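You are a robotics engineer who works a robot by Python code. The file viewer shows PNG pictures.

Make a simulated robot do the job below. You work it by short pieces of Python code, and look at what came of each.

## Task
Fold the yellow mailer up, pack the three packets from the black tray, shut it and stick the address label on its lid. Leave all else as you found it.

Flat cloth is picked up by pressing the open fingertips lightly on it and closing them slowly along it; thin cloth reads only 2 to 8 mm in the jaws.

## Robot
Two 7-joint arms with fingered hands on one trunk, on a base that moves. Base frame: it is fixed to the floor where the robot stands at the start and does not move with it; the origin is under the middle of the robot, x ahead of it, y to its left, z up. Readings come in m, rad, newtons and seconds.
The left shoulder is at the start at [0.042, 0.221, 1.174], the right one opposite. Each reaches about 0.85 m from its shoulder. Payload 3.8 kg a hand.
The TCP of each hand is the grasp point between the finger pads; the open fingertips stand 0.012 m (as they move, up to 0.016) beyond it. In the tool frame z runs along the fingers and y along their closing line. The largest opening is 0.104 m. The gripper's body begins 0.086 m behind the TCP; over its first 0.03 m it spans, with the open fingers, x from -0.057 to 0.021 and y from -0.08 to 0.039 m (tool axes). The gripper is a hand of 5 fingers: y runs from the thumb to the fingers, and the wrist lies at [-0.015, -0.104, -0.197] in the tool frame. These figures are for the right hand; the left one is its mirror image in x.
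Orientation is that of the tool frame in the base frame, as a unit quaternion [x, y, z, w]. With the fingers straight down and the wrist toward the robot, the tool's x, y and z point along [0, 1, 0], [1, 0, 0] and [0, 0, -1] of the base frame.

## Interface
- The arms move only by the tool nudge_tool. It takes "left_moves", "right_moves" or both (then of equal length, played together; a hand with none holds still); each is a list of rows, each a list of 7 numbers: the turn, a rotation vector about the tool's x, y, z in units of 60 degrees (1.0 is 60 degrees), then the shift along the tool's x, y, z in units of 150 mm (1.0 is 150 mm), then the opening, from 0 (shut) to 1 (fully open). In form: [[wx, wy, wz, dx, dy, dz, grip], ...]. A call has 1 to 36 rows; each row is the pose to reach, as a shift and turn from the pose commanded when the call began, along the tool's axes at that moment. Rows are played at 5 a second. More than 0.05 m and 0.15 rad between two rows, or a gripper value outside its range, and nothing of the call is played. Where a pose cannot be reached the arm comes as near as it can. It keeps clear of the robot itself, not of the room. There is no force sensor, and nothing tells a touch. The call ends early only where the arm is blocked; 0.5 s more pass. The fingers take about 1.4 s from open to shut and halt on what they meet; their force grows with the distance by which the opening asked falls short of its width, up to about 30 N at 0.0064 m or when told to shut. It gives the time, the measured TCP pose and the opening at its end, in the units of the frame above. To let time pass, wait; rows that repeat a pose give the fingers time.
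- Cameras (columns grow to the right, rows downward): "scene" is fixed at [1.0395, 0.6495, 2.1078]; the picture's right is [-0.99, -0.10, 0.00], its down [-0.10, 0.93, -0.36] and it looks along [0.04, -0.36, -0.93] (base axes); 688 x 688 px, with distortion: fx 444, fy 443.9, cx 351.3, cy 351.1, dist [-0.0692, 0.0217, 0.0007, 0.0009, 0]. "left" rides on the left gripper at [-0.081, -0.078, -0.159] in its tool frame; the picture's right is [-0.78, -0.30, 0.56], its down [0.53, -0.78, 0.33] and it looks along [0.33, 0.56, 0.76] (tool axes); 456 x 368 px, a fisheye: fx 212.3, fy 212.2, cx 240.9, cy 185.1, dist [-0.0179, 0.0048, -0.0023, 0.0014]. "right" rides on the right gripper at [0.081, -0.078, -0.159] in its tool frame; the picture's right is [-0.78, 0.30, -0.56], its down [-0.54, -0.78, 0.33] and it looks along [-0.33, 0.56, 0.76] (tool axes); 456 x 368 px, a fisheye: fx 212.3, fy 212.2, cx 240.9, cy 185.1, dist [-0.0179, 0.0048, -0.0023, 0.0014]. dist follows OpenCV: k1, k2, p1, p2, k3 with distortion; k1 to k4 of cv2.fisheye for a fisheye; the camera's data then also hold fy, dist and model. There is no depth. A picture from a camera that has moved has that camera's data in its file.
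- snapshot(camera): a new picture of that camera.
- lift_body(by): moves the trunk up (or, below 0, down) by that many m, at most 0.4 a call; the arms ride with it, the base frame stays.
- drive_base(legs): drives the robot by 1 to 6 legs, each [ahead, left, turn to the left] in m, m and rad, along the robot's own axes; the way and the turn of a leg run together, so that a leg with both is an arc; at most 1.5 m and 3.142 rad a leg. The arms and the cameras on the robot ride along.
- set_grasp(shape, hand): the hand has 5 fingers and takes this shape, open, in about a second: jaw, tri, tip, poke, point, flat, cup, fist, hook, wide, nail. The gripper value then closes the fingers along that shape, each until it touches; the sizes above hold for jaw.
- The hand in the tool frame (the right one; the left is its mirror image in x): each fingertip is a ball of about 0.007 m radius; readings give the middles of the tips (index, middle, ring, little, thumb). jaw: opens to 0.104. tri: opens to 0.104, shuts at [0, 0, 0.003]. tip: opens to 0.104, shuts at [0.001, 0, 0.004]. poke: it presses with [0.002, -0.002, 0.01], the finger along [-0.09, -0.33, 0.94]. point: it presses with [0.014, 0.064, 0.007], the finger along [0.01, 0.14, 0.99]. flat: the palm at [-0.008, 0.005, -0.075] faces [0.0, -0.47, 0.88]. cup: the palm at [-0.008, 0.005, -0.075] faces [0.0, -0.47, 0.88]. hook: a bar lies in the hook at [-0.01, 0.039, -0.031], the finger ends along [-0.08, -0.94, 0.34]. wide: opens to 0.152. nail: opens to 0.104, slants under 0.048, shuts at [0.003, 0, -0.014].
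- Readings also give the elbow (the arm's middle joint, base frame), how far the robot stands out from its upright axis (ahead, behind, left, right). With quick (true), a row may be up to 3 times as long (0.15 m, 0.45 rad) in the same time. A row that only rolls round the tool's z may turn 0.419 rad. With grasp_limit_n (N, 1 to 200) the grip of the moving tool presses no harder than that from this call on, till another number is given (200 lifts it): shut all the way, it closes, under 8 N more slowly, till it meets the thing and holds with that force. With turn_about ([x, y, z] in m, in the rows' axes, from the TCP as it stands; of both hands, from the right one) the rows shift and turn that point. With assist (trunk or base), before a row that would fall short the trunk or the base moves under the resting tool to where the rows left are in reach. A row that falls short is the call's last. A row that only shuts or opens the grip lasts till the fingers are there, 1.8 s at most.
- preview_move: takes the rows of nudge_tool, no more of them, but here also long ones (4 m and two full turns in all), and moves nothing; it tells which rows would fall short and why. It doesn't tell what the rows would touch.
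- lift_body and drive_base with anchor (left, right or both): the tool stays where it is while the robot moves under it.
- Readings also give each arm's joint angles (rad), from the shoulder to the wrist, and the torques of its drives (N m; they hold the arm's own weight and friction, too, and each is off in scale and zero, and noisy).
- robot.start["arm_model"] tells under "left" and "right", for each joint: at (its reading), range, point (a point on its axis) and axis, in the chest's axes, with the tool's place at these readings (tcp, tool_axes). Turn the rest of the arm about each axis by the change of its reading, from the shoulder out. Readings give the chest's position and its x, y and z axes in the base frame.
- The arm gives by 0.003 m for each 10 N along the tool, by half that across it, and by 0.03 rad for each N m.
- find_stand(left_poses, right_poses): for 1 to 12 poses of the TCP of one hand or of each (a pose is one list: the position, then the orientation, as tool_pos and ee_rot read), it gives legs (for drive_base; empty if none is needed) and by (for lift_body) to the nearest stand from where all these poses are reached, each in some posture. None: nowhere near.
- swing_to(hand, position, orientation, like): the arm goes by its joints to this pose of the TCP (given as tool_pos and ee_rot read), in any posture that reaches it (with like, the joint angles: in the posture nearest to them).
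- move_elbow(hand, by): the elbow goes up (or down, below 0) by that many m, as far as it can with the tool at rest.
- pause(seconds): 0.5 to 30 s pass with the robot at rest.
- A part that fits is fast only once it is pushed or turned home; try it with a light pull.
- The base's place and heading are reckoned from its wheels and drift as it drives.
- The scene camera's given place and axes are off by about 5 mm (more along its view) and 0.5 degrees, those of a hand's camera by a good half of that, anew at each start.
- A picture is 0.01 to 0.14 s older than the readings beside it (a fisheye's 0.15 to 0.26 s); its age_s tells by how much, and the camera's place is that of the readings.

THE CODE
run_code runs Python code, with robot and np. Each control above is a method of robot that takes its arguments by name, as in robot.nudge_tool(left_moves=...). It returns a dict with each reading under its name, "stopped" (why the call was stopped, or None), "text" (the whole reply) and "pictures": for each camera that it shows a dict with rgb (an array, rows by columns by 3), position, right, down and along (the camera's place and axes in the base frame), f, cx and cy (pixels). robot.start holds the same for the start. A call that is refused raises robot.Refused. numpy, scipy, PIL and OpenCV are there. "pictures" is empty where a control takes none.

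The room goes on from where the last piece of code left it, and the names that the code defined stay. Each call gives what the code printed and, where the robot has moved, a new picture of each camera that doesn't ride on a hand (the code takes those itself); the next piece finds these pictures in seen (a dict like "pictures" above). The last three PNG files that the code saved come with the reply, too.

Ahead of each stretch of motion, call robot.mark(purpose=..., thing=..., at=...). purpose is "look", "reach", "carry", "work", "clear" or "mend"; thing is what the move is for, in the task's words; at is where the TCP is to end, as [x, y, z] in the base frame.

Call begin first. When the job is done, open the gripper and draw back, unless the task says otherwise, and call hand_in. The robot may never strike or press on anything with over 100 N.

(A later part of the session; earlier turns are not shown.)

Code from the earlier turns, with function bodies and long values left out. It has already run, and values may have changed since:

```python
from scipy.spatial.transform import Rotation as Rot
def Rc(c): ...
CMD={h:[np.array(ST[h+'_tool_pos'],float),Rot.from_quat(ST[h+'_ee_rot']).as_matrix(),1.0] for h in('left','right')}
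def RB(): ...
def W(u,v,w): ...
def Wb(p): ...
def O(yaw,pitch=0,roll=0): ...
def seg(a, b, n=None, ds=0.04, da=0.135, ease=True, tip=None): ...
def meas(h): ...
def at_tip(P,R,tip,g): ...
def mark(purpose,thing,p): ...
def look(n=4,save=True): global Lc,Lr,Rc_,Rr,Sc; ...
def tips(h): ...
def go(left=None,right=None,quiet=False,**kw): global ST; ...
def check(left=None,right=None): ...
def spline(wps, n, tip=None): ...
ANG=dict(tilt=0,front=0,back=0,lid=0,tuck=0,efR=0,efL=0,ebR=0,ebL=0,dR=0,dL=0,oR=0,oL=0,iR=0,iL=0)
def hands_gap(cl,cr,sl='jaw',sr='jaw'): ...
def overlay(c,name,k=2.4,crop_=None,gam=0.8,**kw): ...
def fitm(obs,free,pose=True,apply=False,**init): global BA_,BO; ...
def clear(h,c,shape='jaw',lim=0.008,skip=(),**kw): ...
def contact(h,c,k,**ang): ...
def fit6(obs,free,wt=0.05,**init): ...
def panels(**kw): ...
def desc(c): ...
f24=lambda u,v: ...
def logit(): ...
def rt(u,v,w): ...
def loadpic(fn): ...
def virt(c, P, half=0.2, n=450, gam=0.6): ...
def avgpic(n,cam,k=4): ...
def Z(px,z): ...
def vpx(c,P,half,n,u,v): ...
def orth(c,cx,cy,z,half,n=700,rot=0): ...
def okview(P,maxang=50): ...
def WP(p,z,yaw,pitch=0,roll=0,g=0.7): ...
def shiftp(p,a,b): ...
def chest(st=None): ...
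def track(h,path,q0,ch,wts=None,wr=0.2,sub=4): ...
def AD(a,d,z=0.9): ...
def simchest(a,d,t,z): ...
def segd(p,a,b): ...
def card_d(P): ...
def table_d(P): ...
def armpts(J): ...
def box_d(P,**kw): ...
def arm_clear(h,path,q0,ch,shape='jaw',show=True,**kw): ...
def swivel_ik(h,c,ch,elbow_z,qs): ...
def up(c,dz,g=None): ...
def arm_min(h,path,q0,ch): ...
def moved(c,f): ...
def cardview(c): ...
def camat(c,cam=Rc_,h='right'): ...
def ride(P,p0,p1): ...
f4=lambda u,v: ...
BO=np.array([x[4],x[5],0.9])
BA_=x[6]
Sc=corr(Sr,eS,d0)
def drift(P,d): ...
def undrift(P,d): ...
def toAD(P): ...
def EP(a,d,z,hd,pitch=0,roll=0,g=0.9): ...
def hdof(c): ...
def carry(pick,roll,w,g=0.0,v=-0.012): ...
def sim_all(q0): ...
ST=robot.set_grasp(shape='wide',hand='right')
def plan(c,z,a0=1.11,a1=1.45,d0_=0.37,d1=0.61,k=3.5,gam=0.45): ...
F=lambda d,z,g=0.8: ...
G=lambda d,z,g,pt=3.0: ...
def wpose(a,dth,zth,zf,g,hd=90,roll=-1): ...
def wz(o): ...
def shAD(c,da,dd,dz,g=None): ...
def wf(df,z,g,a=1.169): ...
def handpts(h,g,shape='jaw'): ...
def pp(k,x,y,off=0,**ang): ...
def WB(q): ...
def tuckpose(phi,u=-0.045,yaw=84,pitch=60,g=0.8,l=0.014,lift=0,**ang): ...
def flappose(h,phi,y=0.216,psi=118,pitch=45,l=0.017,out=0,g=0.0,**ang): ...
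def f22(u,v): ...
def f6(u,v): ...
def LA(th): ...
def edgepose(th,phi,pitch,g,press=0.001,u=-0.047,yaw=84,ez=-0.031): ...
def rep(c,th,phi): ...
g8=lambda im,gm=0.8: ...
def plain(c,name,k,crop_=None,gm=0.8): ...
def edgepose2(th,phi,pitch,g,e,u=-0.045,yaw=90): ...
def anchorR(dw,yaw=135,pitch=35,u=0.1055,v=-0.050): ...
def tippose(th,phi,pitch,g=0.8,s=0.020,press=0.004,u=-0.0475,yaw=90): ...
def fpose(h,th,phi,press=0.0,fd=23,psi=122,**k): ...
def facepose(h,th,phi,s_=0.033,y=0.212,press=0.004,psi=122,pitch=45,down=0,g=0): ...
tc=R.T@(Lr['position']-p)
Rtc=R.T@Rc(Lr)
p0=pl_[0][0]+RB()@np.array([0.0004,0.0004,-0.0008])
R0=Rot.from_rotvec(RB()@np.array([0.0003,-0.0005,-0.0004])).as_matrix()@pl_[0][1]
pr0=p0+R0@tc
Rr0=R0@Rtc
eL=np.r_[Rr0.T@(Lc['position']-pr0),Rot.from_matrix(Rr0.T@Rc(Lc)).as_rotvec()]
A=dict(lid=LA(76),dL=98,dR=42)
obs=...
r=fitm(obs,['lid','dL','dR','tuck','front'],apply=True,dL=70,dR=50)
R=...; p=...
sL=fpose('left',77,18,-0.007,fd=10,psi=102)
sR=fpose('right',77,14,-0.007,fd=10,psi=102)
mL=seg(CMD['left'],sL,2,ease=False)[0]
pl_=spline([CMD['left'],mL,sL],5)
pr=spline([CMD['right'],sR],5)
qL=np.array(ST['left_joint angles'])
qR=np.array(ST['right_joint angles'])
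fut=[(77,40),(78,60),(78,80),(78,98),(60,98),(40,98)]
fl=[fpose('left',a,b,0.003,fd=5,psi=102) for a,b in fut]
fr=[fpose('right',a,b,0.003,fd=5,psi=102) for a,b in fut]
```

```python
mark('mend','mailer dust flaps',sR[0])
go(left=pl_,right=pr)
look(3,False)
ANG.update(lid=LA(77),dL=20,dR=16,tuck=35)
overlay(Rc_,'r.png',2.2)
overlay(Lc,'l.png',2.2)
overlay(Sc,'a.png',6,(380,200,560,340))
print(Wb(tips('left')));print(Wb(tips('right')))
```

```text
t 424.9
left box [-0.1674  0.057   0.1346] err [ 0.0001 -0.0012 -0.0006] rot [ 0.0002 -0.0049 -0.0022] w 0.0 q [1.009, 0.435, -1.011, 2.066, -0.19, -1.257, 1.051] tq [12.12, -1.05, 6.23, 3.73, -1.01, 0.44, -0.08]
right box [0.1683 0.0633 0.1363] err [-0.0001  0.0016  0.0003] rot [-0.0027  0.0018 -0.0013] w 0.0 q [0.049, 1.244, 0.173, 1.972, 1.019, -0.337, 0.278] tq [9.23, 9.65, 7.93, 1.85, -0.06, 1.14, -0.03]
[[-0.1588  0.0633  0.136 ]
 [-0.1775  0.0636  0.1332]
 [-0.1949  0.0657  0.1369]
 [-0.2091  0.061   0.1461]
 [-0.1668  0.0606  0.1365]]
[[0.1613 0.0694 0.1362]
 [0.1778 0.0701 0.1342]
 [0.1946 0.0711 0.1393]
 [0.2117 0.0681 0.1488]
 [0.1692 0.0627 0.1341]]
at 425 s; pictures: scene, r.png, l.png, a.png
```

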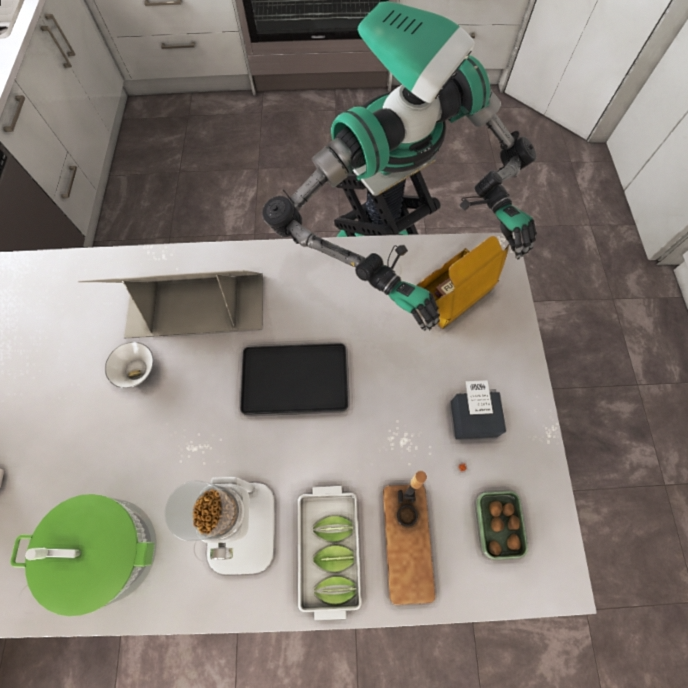

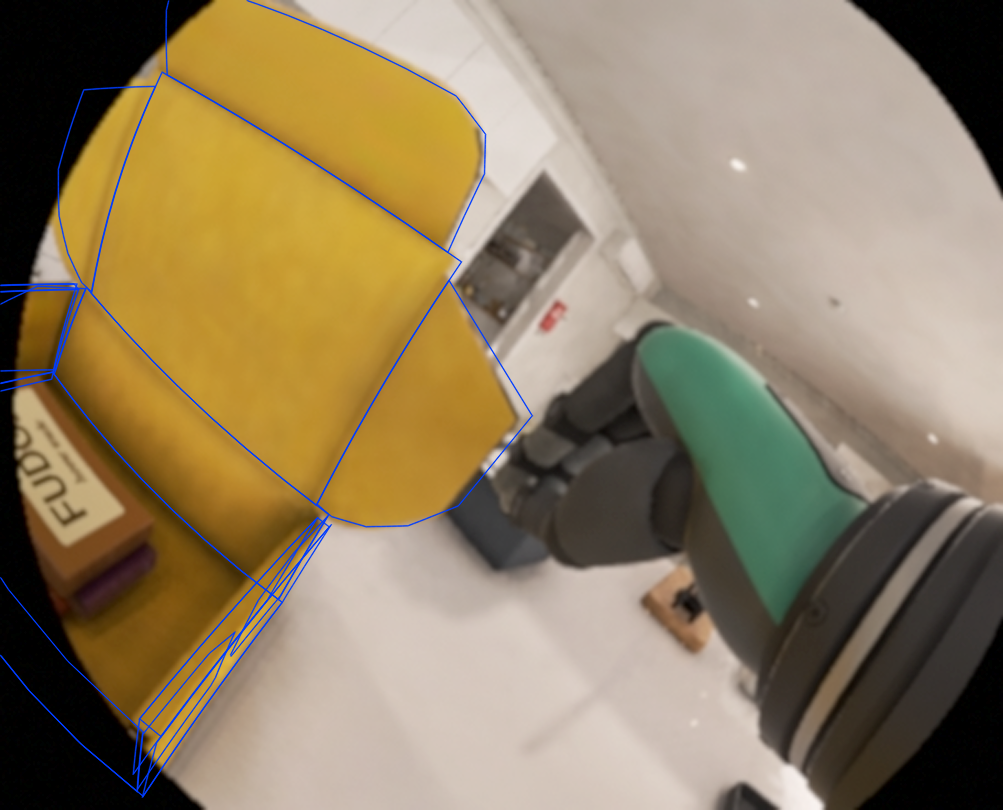

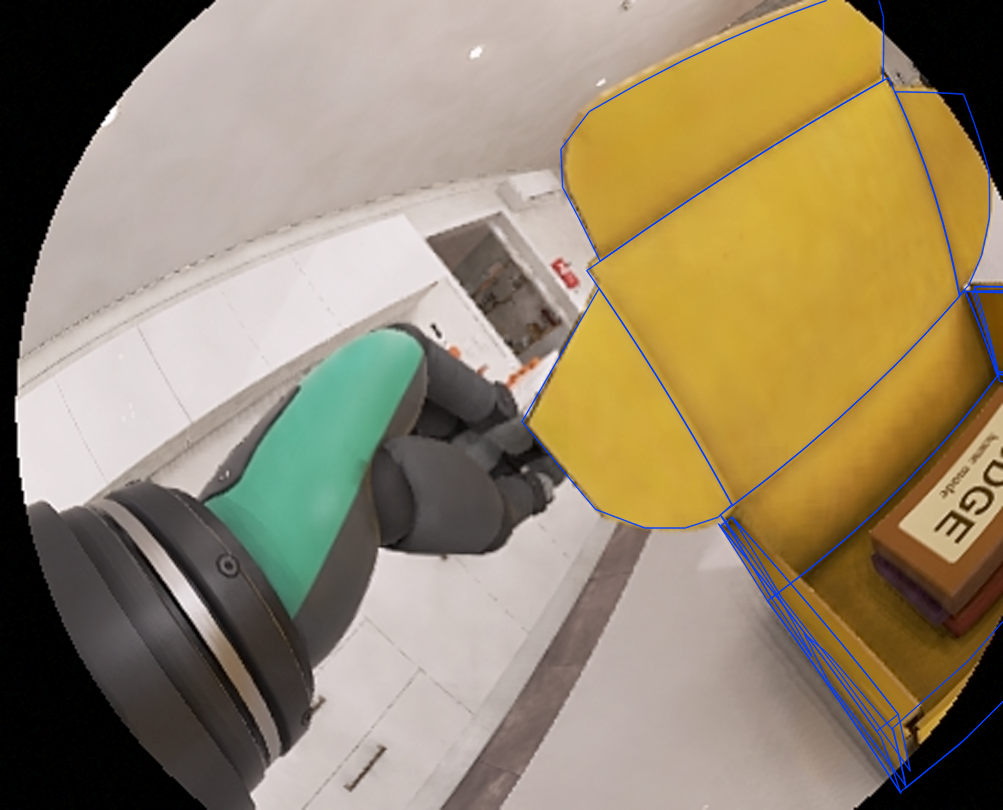

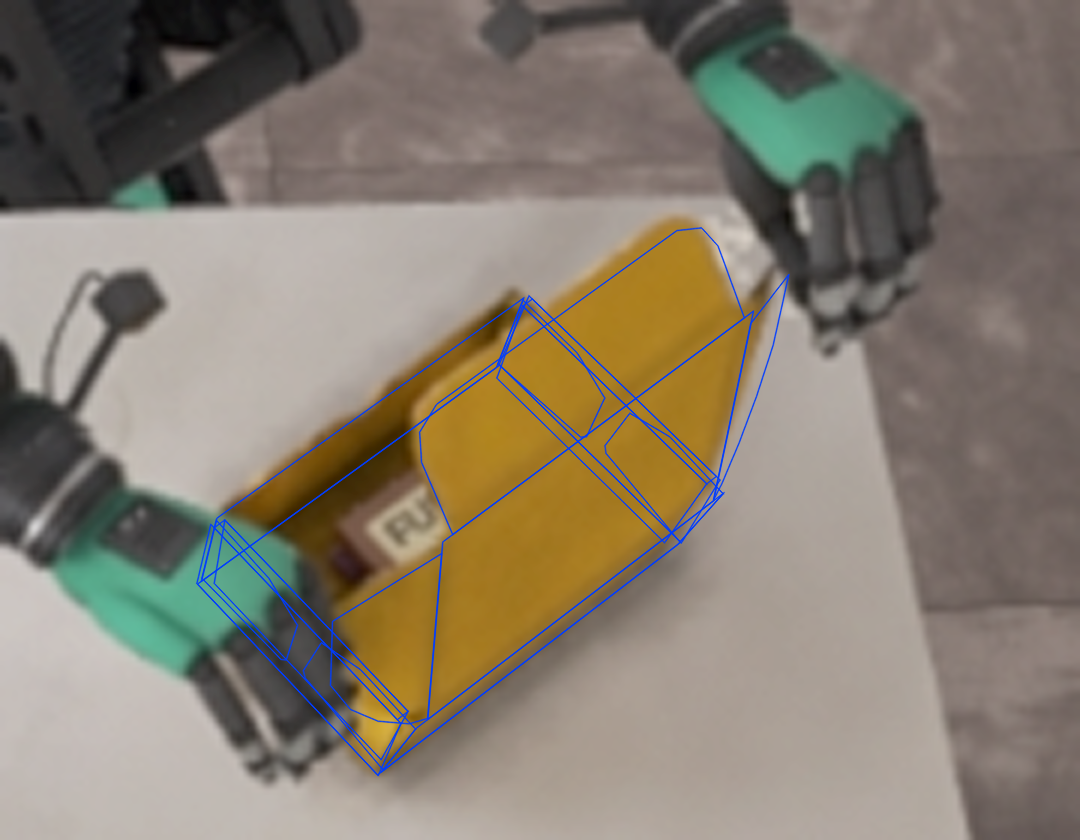

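```python
obs=[(Lc,'dL',(-0.151,0.24),f22(525,420)),(Lc,'lid',(-0.098,0.131),f22(728,510)),(Lc,'lid',(0.098,0.131),f22(962,292)),(Lc,'lid',(-0.098,0.265),f22(590,266)),(Lc,'front',(-0.1055,-0.133),f22(922,712)),
(Rc_,'lid',(0.098,0.265),f22(457,258)),(Rc_,'dR',(0.151,0.24),f22(517,422)),(Rc_,'lid',(0.098,0.131),f22(318,508)),(Rc_,'lid',(-0.098,0.131),f22(85,290)),
(Sc,'tuck',(0.087,0.314),f6(413,405)),(Sc,'tuck',(-0.087,0.314),f6(692,220)),(Sc,'base',(0.108,0.068),f6(378,776)),(Sc,'front',(-0.1055,-0.133),f6(515,290)),(Sc,'dL',(-0.151,0.24),f6(779,267))]
r=fitm(obs,['lid','dL','dR','tuck','front'],apply=True);ANG.update(r);print(180-ANG['back']-ANG['lid'],toAD(BO),BA_)
for h,k in(('left','dL'),('right','dR')):
    p,R=meas(h);print(desc(CMD[h]),contact(h,[p,R,0],k))
for ph in(30,45,60,75,85,98):
    c=fpose('right',78,ph,0,fd=5,psi=102,l=0.015);print(ph,desc(c),contact('right',c,'dR',lid=LA(78),dR=ph))
```

```text
du,dv mm, turn [ 3.5 -3.2  2.1] {'lid': np.float64(18.8), 'dL': np.float64(18.3), 'dR': np.float64(33.0), 'tuck': np.float64(35.1), 'front': np.float64(93.4)} res [0.6 4.8 2.  1.  4.4 4.9 0.1 1.3 1.8 5.4 0.8 0.2 1.8 0.5]
77.48113436386484 [0.7921 0.2278 0.9   ] 45.15827446173009
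(array([-0.1686,  0.0677,  0.1352]), 'yaw 76 pitch 45 g 0.00') (np.float64(0.01258366444079662), np.str_('index'), array([-0.1647,  0.0496,  0.1704]), array([-0.1618,  0.2409, -0.0188]))
(array([0.1673, 0.0587, 0.136 ]), 'yaw 100 pitch 45 g 0.00') (np.float64(0.017994273507936098), np.str_('thumb'), array([0.1722, 0.0237, 0.1543]), array([ 0.1768,  0.2308, -0.0142]))
30 (array([0.1567, 0.0464, 0.1336]), 'yaw 102 pitch 45 g 0.00') (np.float64(7.90049028354566e-05), np.str_('index'), array([0.1518, 0.032 , 0.165 ]), array([ 0.155 ,  0.2393, -0.008 ]))
45 (array([0.1484, 0.0355, 0.1313]), 'yaw 102 pitch 45 g 0.00') (np.float64(0.0001415985714619195), np.str_('index'), array([0.1435, 0.0211, 0.1627]), array([ 0.1528,  0.2393, -0.0088]))
60 (array([0.1376, 0.0271, 0.1295]), 'yaw 102 pitch 45 g 0.00') (np.float64(0.00013919409310306945), np.str_('index'), array([0.1327, 0.0127, 0.1609]), array([ 0.1504,  0.2393, -0.0089]))
75 (array([0.1249, 0.0217, 0.1284]), 'yaw 102 pitch 45 g 0.00') (np.float64(-0.0003084232568518992), np.str_('index'), array([0.12  , 0.0074, 0.1598]), array([ 0.1482,  0.2393, -0.0085]))
85 (array([0.1172, 0.0188, 0.1313]), 'yaw 102 pitch 45 g 0.00') (np.float64(0.0004223090408357093), np.str_('index'), array([0.112 , 0.0068, 0.1582]), array([ 0.146 ,  0.2378, -0.009 ]))
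98 (array([0.1085, 0.0171, 0.1309]), 'yaw 102 pitch 45 g 0.00') (np.float64(0.001137139185965997), np.str_('index'), array([0.1019, 0.0195, 0.1304]), array([ 0.1373,  0.2081, -0.0086]))
at 425 s; pictures: none, as the robot has not moved
```

```python
BO=W(-0.0015,0.0015,0);BA_-=1.0
def fp2(h,th,phi,press,down=0):
    c=fpose(h,th,phi,press,fd=3,psi=102,l=0.016);return up(c,-0.003-down,0)
specL=[(77.5,22,-0.002),(78,30,0.002),(78.5,43,0.003),(79,56,0.003),(79,69,0.003),(79,82,0.003,0.002),(79,92,0.003,0.003),(79,98,0.003,0.003)]
specR=[(77.5,29,-0.003),(78,35,0.002),(78.5,45,0.003)]+specL[3:]
pl_=[fp2('left',*x) for x in specL];pr=[fp2('right',*x) for x in specR]
print(desc(CMD['left']),desc(CMD['right']))
for a,b in zip(pl_,pr): print(desc(a),desc(b))
mark('work','mailer dust flaps',pr[-1][0])
go(left=pl_,right=pr)
look(3,False)
A=dict(lid=LA(79),dL=98,dR=98)
overlay(Rc_,'r.png',2.2,**A)
overlay(Lc,'l.png',2.2,**A)
overlay(Sc,'a.png',6,(380,200,560,340),**A)
print(Wb(tips('left')));print(Wb(tips('right')))
```

```text
(array([-0.1682,  0.0633,  0.1352]), 'yaw 77 pitch 45 g 0.00') (array([0.1678, 0.0602, 0.136 ]), 'yaw 101 pitch 45 g 0.00')
(array([-0.1616,  0.0534,  0.1317]), 'yaw 78 pitch 45 g 0.00') (array([0.1599, 0.0477, 0.1305]), 'yaw 102 pitch 45 g 0.00')
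(array([-0.1545,  0.0472,  0.1306]), 'yaw 78 pitch 45 g 0.00') (array([0.1521, 0.0434, 0.1298]), 'yaw 102 pitch 45 g 0.00')
(array([-0.1465,  0.0382,  0.1291]), 'yaw 78 pitch 45 g 0.00') (array([0.1452, 0.0369, 0.1288]), 'yaw 102 pitch 45 g 0.00')
(array([-0.1375,  0.0311,  0.128 ]), 'yaw 78 pitch 45 g 0.00') (array([0.1375, 0.0311, 0.128 ]), 'yaw 102 pitch 45 g 0.00')
(array([-0.1269,  0.0255,  0.1269]), 'yaw 78 pitch 45 g 0.00') (array([0.1269, 0.0255, 0.1269]), 'yaw 102 pitch 45 g 0.00')
(array([-0.116 ,  0.0215,  0.1275]), 'yaw 78 pitch 45 g 0.00') (array([0.116 , 0.0215, 0.1275]), 'yaw 102 pitch 45 g 0.00')
(array([-0.1096,  0.0197,  0.1262]), 'yaw 78 pitch 45 g 0.00') (array([0.1096, 0.0197, 0.1262]), 'yaw 102 pitch 45 g 0.00')
(array([-0.1057,  0.0191,  0.126 ]), 'yaw 78 pitch 45 g 0.00') (array([0.1057, 0.0191, 0.126 ]), 'yaw 102 pitch 45 g 0.00')
t 426.9
left box [-0.1058  0.0195  0.1258] err [-0.0002  0.0005 -0.0002] rot [ 0.0014 -0.002  -0.0027] w 0.0 q [1.014, 0.236, -1.131, 2.028, -0.342, -1.428, 1.077] tq [11.15, -4.18, 5.56, 4.27, -0.7, 1.17, 0.13]
right box [0.106  0.0189 0.1263] err [ 0.0003 -0.0002  0.0003] rot [-0.002   0.0026 -0.0061] w 0.0 q [-0.056, 1.021, 0.29, 2.232, 0.771, -0.531, 0.368] tq [7.43, 7.22, 5.87, 4.91, 0.08, 1.38, 0.09]
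[[-0.0961  0.0258  0.128 ]
 [-0.1169  0.0248  0.1249]
 [-0.1333  0.0283  0.1282]
 [-0.1491  0.024   0.1374]
 [-0.1061  0.0226  0.1284]]
[[0.0986 0.0239 0.1257]
 [0.116  0.0244 0.1263]
 [0.1323 0.0266 0.1293]
 [0.1481 0.0226 0.1392]
 [0.1066 0.0201 0.123 ]]
at 427 s; pictures: scene, r.png, l.png, a.png
```

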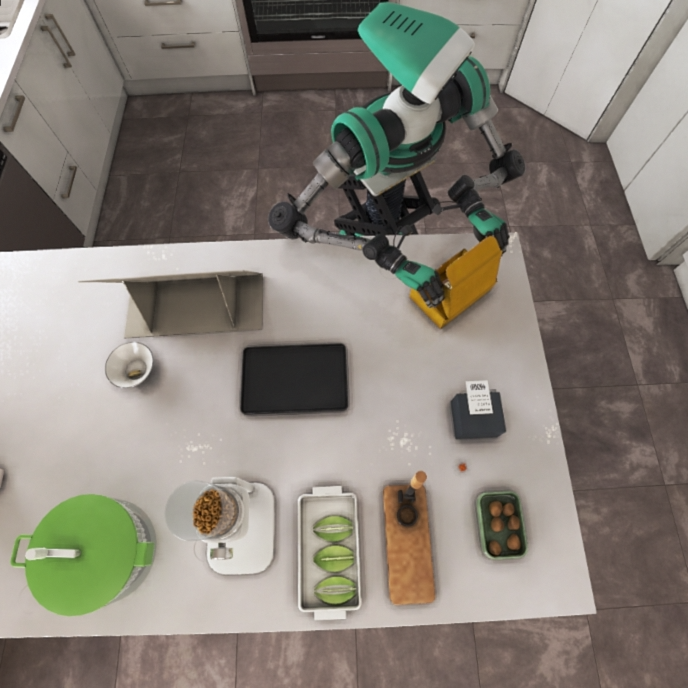

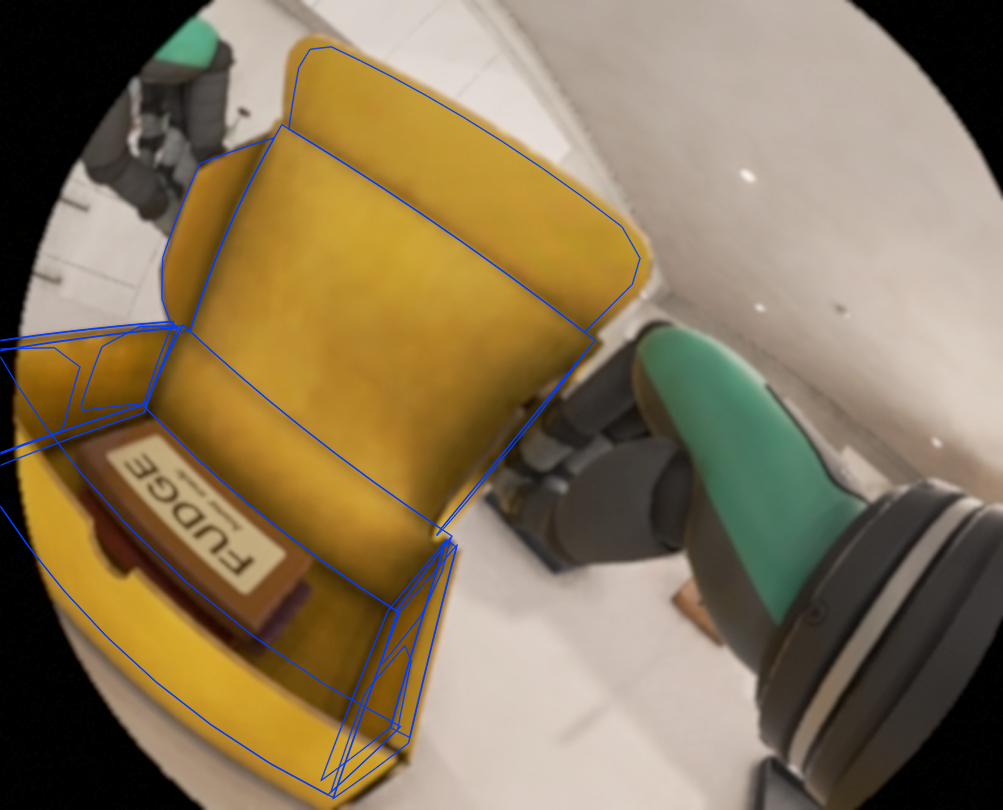

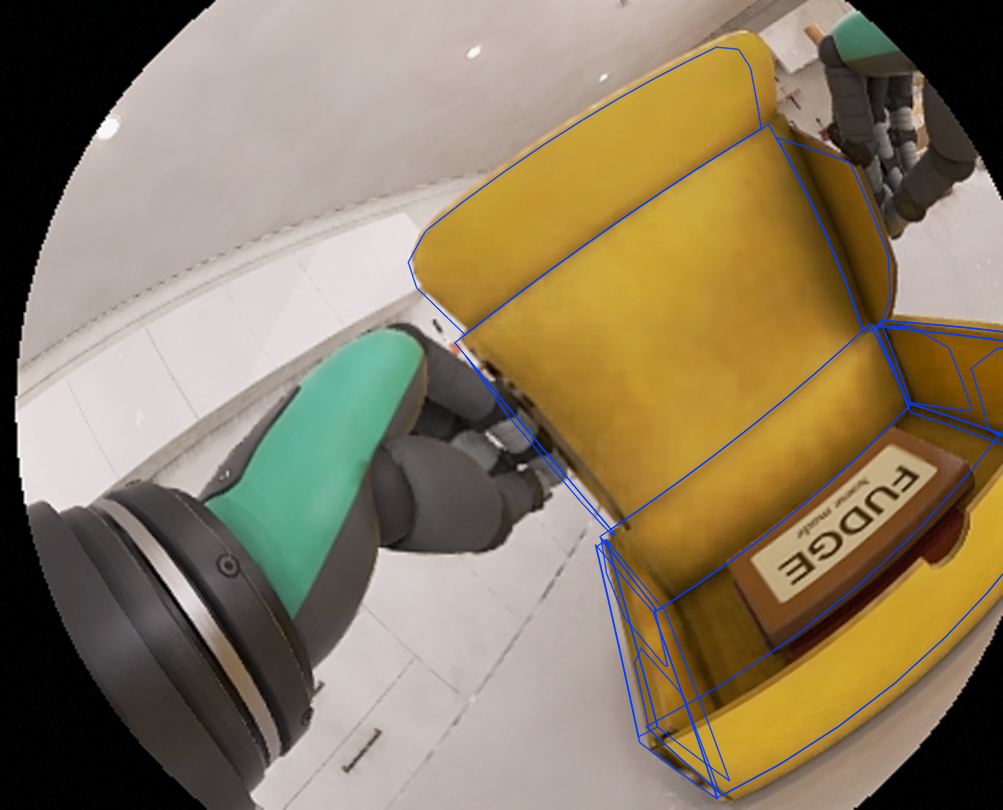

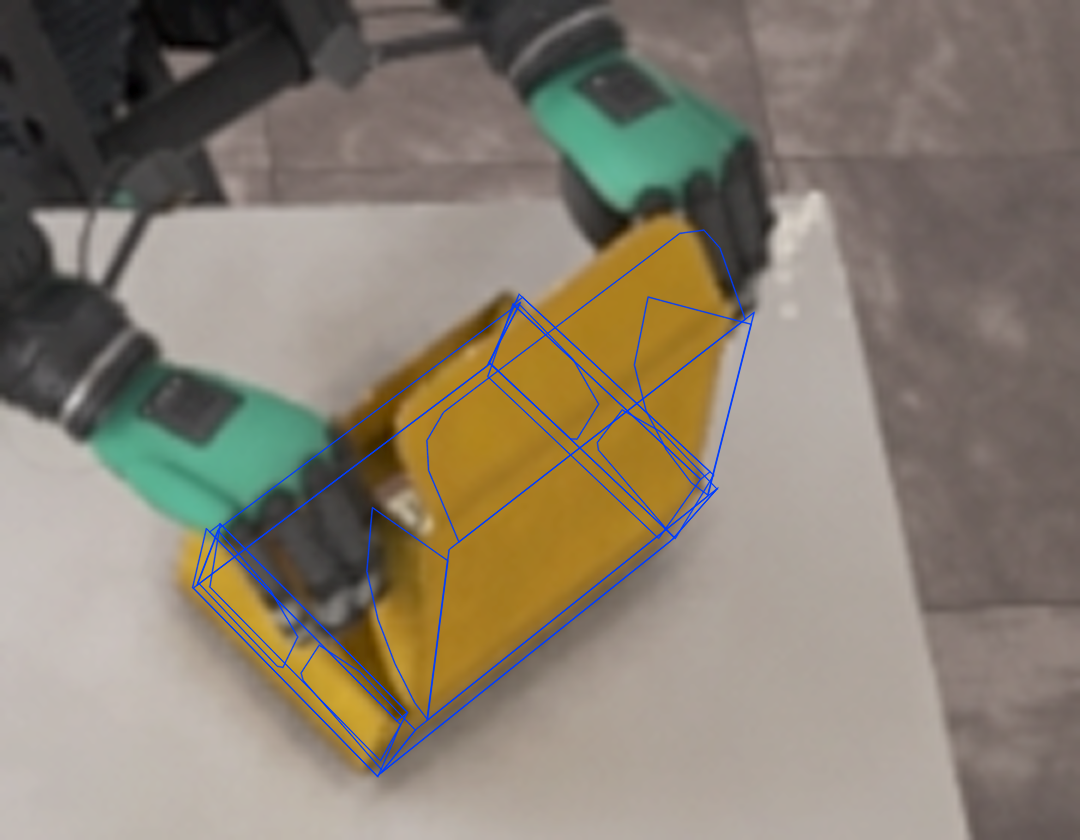

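```python
obs=[(Lc,'dR',(0.151,0.24),f22(858,163)),(Lc,'lid',(0.098,0.131),f22(870,328)),(Lc,'lid',(-0.098,0.265),f22(462,338)),(Lc,'lid',(0.098,0.265),f22(780,116)),(Lc,'front',(-0.1055,-0.133),f22(667,742)),(Lc,'base',(-0.108,-0.069),f22(728,797)),
(Rc_,'dL',(-0.151,0.24),f22(199,166)),(Rc_,'lid',(0.098,0.265),f22(603,338)),(Rc_,'lid',(-0.098,0.131),f22(190,333)),(Rc_,'lid',(-0.098,0.265),f22(277,120)),(Rc_,'front',(0.1055,-0.133),f22(404,760)),
(Sc,'tuck',(0.087,0.314),f6(397,412)),(Sc,'tuck',(-0.087,0.314),f6(680,216)),(Sc,'base',(0.108,0.068),f6(367,775)),(Sc,'front',(-0.1055,-0.133),f6(510,290)),(Sc,'base',(0.108,-0.069),f6(178,578))]
ANG['front']=89
x=fit6(obs,['lid','dL','dR','tuck','front','back'],dL=100,dR=100)
r=fitm(obs,['lid','dL','dR','tuck','front','back'],apply=True,dL=100,dR=100);ANG.update(r);print(180-ANG['back']-ANG['lid'],toAD(BO),BA_)
overlay(Lc,'l.png',2.2);overlay(Rc_,'r.png',2.2)
for h,k in(('left','dL'),('right','dR')):
    T=panels()[k][0];print(h,desc(CMD[h]),np.round((Wb(tips(h))-T[:3,3])@T[:3,:3],4)[[0,4]])
```

```text
du,dv,dw mm [ 4.2 -2.5 -0. ] rot u,v,w [ 0.8 -0.1 -0.1] {'lid': 17.2, 'dL': 102.3, 'dR': 104.3, 'tuck': 37.6, 'front': 87.0, 'back': 85.0} res [0.7 1.4 2.  0.6 2.2 0.4 1.4 3.7 0.3 0.8 1.1 3.  1.  0.1 1.8 2. ]
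du,dv mm, turn [ 4.1 -2.8 -0.1] {'lid': np.float64(16.2), 'dL': np.float64(101.9), 'dR': np.float64(104.2), 'tuck': np.float64(38.4), 'front': np.float64(85.9), 'back': np.float64(86.1)} res [0.5 1.  1.5 0.3 2.6 0.5 1.2 4.3 1.  1.3 1.  3.4 1.2 0.2 1.8 1.9]
77.71500191527474 [0.7949 0.2283 0.9   ] 44.07537357211191
left (array([-0.1098,  0.0217,  0.126 ]), 'yaw 78 pitch 45 g 0.00') [[-0.1261  0.2032 -0.0074]
 [-0.127   0.2043 -0.0178]]
right (array([0.1016, 0.022 , 0.126 ]), 'yaw 102 pitch 45 g 0.00') [[ 0.1291  0.2013 -0.0035]
 [ 0.1312  0.1994 -0.0123]]
at 427 s; pictures: l.png, r.png
```

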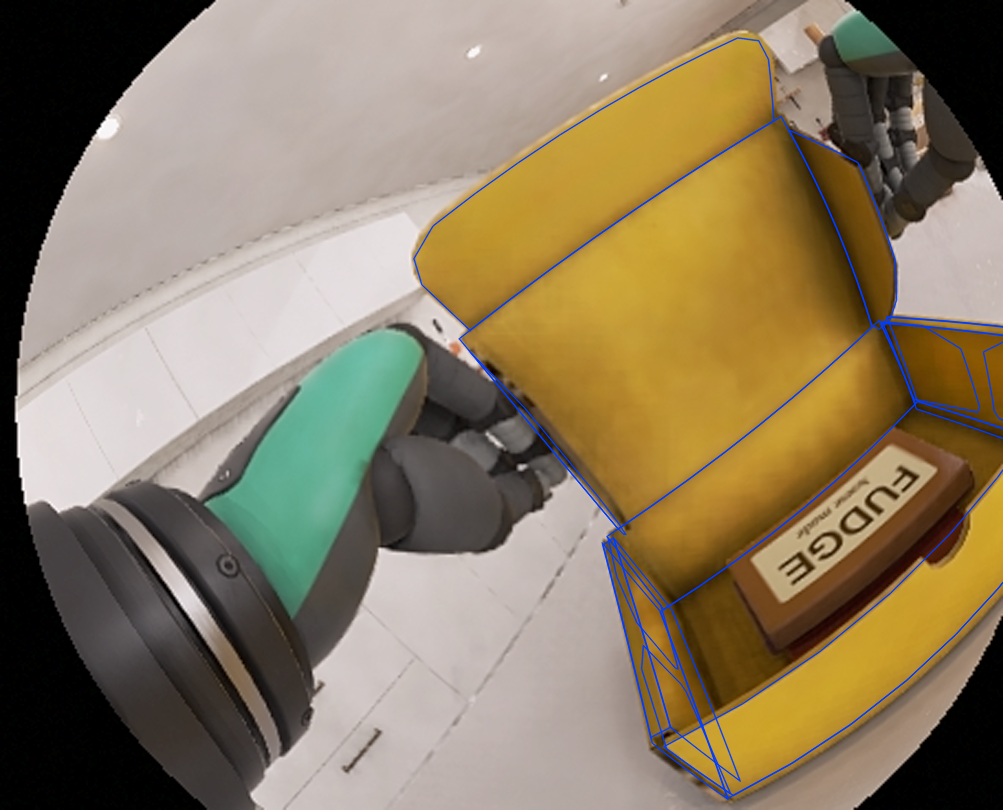

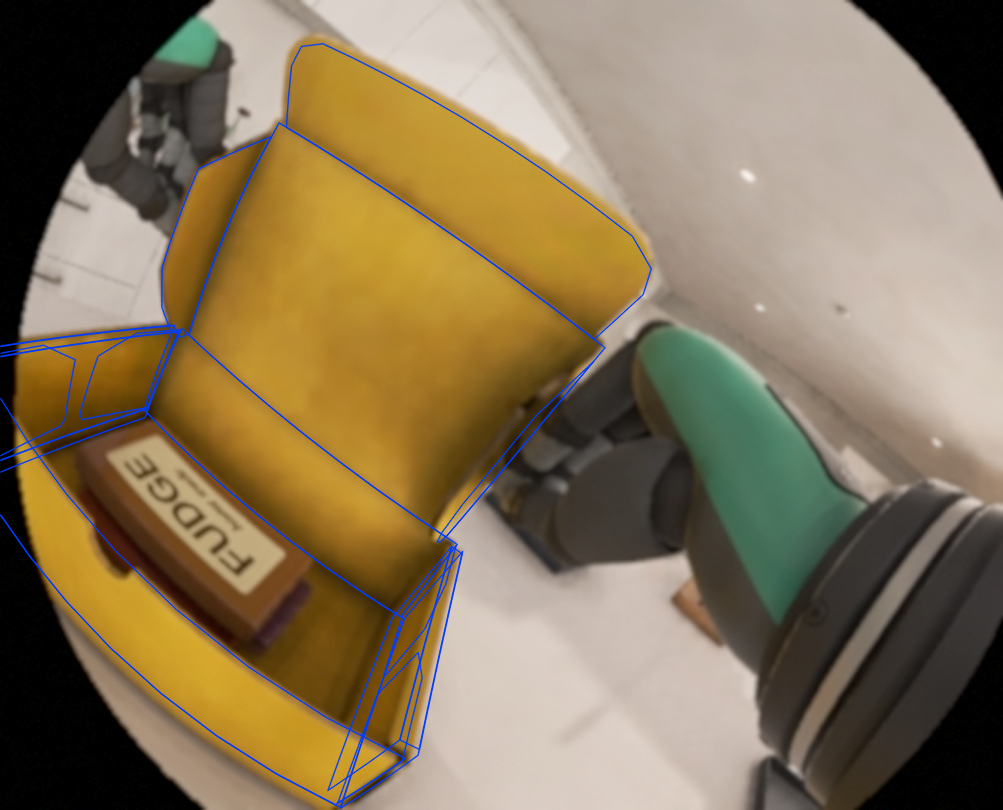

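```python
Hh_=pp('lid',0,0.131);th0=180-ANG['back']-ANG['lid']
def drawpose(h,c,th,bias):
    s=1 if h=='right' else -1;tip=np.array([0.006*s,0.006,0.004]);Q=Wb(c[0]+c[1]@tip);d=Q-Hh_
    r=np.hypot(d[1],d[2]);a=np.arctan2(d[2],-d[1])+np.radians(th-th0);r-=bias
    return at_tip(WB([Q[0],Hh_[1]-r*np.cos(a),Hh_[2]+r*np.sin(a)]),c[1],tip,0)
spec=[(76,0.0015),(71,0.0025),(64,0.003),(57,0.003),(50,0.002),(44,0.0015),(39,0.001),(37,0.001)]
cl0,cr0=CMD['left'],CMD['right']
pl_=[drawpose('left',cl0,*x) for x in spec];pr=[drawpose('right',cr0,*x) for x in spec]
for a,b,s in zip(pl_,pr,spec): print(desc(a),desc(b),clear('left',a,lim=0.01,skip=('dL',),lid=LA(s[0])),clear('right',b,lim=0.01,skip=('dR',),lid=LA(s[0])))
qL=np.array(ST['left_joint angles']);qR=np.array(ST['right_joint angles'])
o=arm_clear('left',pl_,qL,chest());o=arm_clear('right',pr,qR,chest())
print(check(left=pl_,right=pr),ST['t'])
```

```text
(array([-0.1098,  0.0207,  0.1235]), 'yaw 78 pitch 45 g 0.00') (array([0.1016, 0.021 , 0.1235]), 'yaw 102 pitch 45 g 0.00') [] []
(array([-0.1098,  0.0163,  0.1184]), 'yaw 78 pitch 45 g 0.00') (array([0.1016, 0.0166, 0.1185]), 'yaw 102 pitch 45 g 0.00') [] []
(array([-0.1098,  0.0102,  0.1115]), 'yaw 78 pitch 45 g 0.00') (array([0.1016, 0.0105, 0.1115]), 'yaw 102 pitch 45 g 0.00') ['index-tuck(in) 9'] ['middle-lid(in) 9', 'index-tuck(in) 4', 'palm-tuck(in) 9']
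(array([-0.1098,  0.0046,  0.1041]), 'yaw 78 pitch 45 g 0.00') (array([0.1016, 0.0049, 0.1042]), 'yaw 102 pitch 45 g 0.00') ['index-tuck(in) 5', 'palm-tuck(in) 7'] ['middle-lid(in) 7', 'index-tuck(in) -2', 'palm-tuck(in) 0']
(array([-0.1098, -0.0009,  0.0966]), 'yaw 78 pitch 45 g 0.00') (array([ 0.1016, -0.0006,  0.0967]), 'yaw 102 pitch 45 g 0.00') ['index-lid(in) 10', 'index-tuck(in) 4', 'palm-tuck(out) 4'] ['index-lid(in) 8', 'middle-lid(in) 6', 'index-tuck(in) -4', 'palm-tuck(out) -4']
(array([-0.1098, -0.0045,  0.0895]), 'yaw 78 pitch 45 g 0.00') (array([ 0.1016, -0.0043,  0.0896]), 'yaw 102 pitch 45 g 0.00') ['index-lid(in) 4', 'index-tuck(in) 4', 'palm-tuck(out) 6'] ['index-lid(in) 1', 'middle-lid(in) 5', 'index-tuck(out) -4', 'palm-tuck(out) -2']
(array([-0.1098, -0.0071,  0.0832]), 'yaw 78 pitch 45 g 0.00') (array([ 0.1016, -0.0069,  0.0834]), 'yaw 102 pitch 45 g 0.00') ['index-lid(in) -0', 'index-tuck(in) 4', 'palm-tuck(out) 8', 'thumb-oL(out) 7', 'thumb-sL(out) 7', 'thumb-iL(in) 9'] ['index-lid(in) -5', 'middle-lid(in) 5', 'index-tuck(in) -4', 'palm-tuck(out) 1', 'thumb-oR(in) 9', 'thumb-sR(out) 7', 'thumb-iR(out) 7']
(array([-0.1098, -0.0078,  0.0806]), 'yaw 78 pitch 45 g 0.00') (array([ 0.1016, -0.0075,  0.0808]), 'yaw 102 pitch 45 g 0.00') ['index-lid(in) -1', 'index-tuck(out) 4', 'palm-tuck(out) 9', 'index-oL(in) 9', 'thumb-oL(out) 4', 'index-sL(out) 8', 'thumb-sL(out) 4', 'index-iL(in) 8', 'thumb-iL(in) 6'] ['index-lid(in) -7', 'middle-lid(in) 5', 'index-tuck(out) -4', 'palm-tuck(out) 2', 'middle-oR(out) 8', 'thumb-oR(in) 7', 'index-sR(out) 10', 'middle-sR(out) 8', 'thumb-sR(out) 4', 'index-iR(out) 10', 'middle-iR(in) 10', 'thumb-iR(out) 4']
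{'arm-table': '91 wrist@7', 'arm-card': '564 wrist@7', 'hand-card': '510 cam@7', 'arm-box': '112 wrist@7', 'hand-box': '5 index@0'} Jmargin 0.44 J4@6 err 0.0000 elbow end [ 0.55 -0.25  0.94] q [ 0.93  0.27 -1.23  2.08 -0.47 -1.44  1.15]
{'arm-table': '18 elbow@3', 'arm-card': '114 elbow@0', 'hand-card': '282 cuff@7', 'arm-box': '109 wrist@7', 'hand-box': '-2 index@0'} Jmargin 0.22 J4@6 err 0.0000 elbow end [ 1.3  -0.04  0.97] q [-0.28  0.92  0.37  2.29  0.74 -0.43  0.28]
True 426.9
at 427 s; pictures: scene
```

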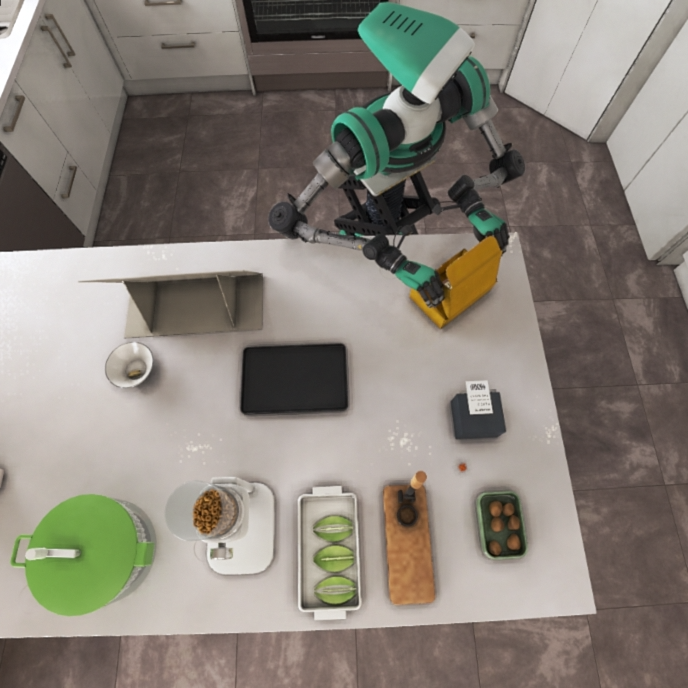

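```python
def drawpose(h,c,th,bias,f):
    s=1 if h=='right' else -1;tip=np.array([0.006*s,0.006,0.004]);Q=Wb(c[0]+c[1]@tip);d=Q-Hh_
    r=np.hypot(d[1],d[2]);a=np.arctan2(d[2],-d[1])+np.radians(th-th0);r-=bias
    return at_tip(WB([Q[0]+s*f*(0.002 if s>0 else 0.0005),Hh_[1]-r*np.cos(a),Hh_[2]+r*np.sin(a)]),O(90+s*(12+8*f),45,s*9*f),tip,0)
spec=[(76,0.0015,0.1),(71,0.0025,0.35),(64,0.003,0.65),(57,0.003,0.9),(50,0.002,1),(44,0.0015,1),(40,0.001,1),(38,0.001,1)]
pl_=[drawpose('left',cl0,*x) for x in spec];pr=[drawpose('right',cr0,*x) for x in spec]
for a,b,s in zip(pl_,pr,spec): print(desc(a),desc(b),clear('left',a,lim=0.008,skip=('dL',),lid=LA(s[0])),clear('right',b,lim=0.008,skip=('dR',),lid=LA(s[0])))
o=arm_clear('left',pl_,qL,chest());o=arm_clear('right',pr,qR,chest())
print(check(left=pl_,right=pr))
```

```text
(array([-0.1099,  0.0208,  0.1234]), 'yaw 77 pitch 45 g 0.00') (array([0.1018, 0.0211, 0.1234]), 'yaw 103 pitch 45 g 0.00') [] []
(array([-0.1101,  0.0166,  0.1181]), 'yaw 75 pitch 45 g 0.00') (array([0.1025, 0.0169, 0.1181]), 'yaw 105 pitch 45 g 0.00') [] []
(array([-0.1104,  0.0108,  0.1109]), 'yaw 73 pitch 45 g 0.00') (array([0.1032, 0.0111, 0.1109]), 'yaw 107 pitch 45 g 0.00') [] []
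(array([-0.1106,  0.0055,  0.1033]), 'yaw 71 pitch 45 g 0.00') (array([0.1038, 0.0058, 0.1034]), 'yaw 109 pitch 45 g 0.00') [] []
(array([-0.1107,  0.0001,  0.0957]), 'yaw 70 pitch 45 g 0.00') (array([0.104 , 0.0004, 0.0958]), 'yaw 110 pitch 45 g 0.00') [] []
(array([-0.1107, -0.0035,  0.0886]), 'yaw 70 pitch 45 g 0.00') (array([ 0.104 , -0.0033,  0.0887]), 'yaw 110 pitch 45 g 0.00') [] ['index-lid(in) 7']
(array([-0.1107, -0.0057,  0.0836]), 'yaw 70 pitch 45 g 0.00') (array([ 0.104 , -0.0055,  0.0838]), 'yaw 110 pitch 45 g 0.00') ['thumb-oL(out) 7', 'thumb-sL(out) 7'] ['index-lid(in) 6', 'thumb-sR(out) 7', 'thumb-iR(in) 7']
(array([-0.1107, -0.0065,  0.081 ]), 'yaw 70 pitch 45 g 0.00') (array([ 0.104 , -0.0062,  0.0812]), 'yaw 110 pitch 45 g 0.00') ['thumb-oL(out) 5', 'thumb-sL(out) 5', 'thumb-iL(in) 7'] ['index-lid(in) 5', 'middle-oR(out) 7', 'thumb-oR(in) 6', 'middle-sR(out) 7', 'thumb-sR(out) 5', 'thumb-iR(in) 5']
{'arm-table': '92 wrist@7', 'arm-card': '585 wrist@0', 'hand-card': '531 cam@0', 'arm-box': '117 wrist@0', 'hand-box': '5 index@0'} Jmargin 0.37 J4@6 err 0.0000 elbow end [ 0.54 -0.28  0.93] q [ 0.86  0.38 -1.14  2.14 -0.36 -1.21  1.23]
{'arm-table': '29 elbow@0', 'arm-card': '114 elbow@0', 'hand-card': '256 cuff@7', 'arm-box': '113 wrist@7', 'hand-box': '-2 index@0'} Jmargin 0.29 J4@0 err 0.0000 elbow end [ 1.33 -0.02  1.04] q [-0.47  1.17  0.49  2.16  1.51 -0.19 -0.14]
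True
at 427 s; pictures: scene
```

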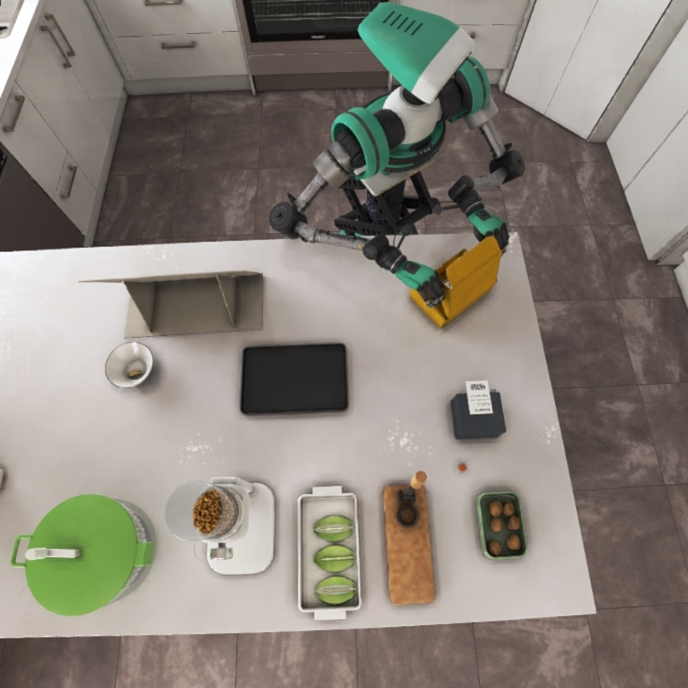

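```python
mark('work','mailer lid',pr[-1][0])
go(left=pl_,right=pr)
look(3,False)
A=dict(lid=LA(38),dL=99,dR=99)
overlay(Rc_,'r.png',2.2,**A)
overlay(Lc,'l.png',2.2,**A)
overlay(Sc,'a.png',6,(380,200,560,340),**A)
print(Wb(tips('left')));print(Wb(tips('right')))
```

```text
t 428.9
left box [-0.1107 -0.0057  0.0807] err [-0.      0.0008 -0.0003] rot [-0.0001  0.0012 -0.0008] w 0.0 q [0.848, 0.377, -1.131, 2.136, -0.367, -1.206, 1.223] tq [10.37, -2.37, 5.99, 5.15, -1.0, 0.53, -0.02]
right box [ 0.1045 -0.0052  0.0802] err [ 0.0005  0.001  -0.001 ] rot [-0.0014  0.0026  0.0007] w 0.0 q [-0.508, 1.192, 0.511, 2.154, 1.553, -0.161, -0.171] tq [6.59, 7.02, 7.17, 2.27, 0.11, 1.04, -0.06]
[[-0.1007 -0.0007  0.0841]
 [-0.1207  0.0009  0.078 ]
 [-0.1368  0.0067  0.0787]
 [-0.1542  0.0051  0.0855]
 [-0.111  -0.0025  0.0831]]
[[ 0.0972 -0.0009  0.0814]
 [ 0.1135  0.0016  0.0785]
 [ 0.1295  0.0063  0.0789]
 [ 0.1471  0.0051  0.0864]
 [ 0.1054 -0.006   0.0789]]
at 429 s; pictures: scene, r.png, l.png, a.png
```

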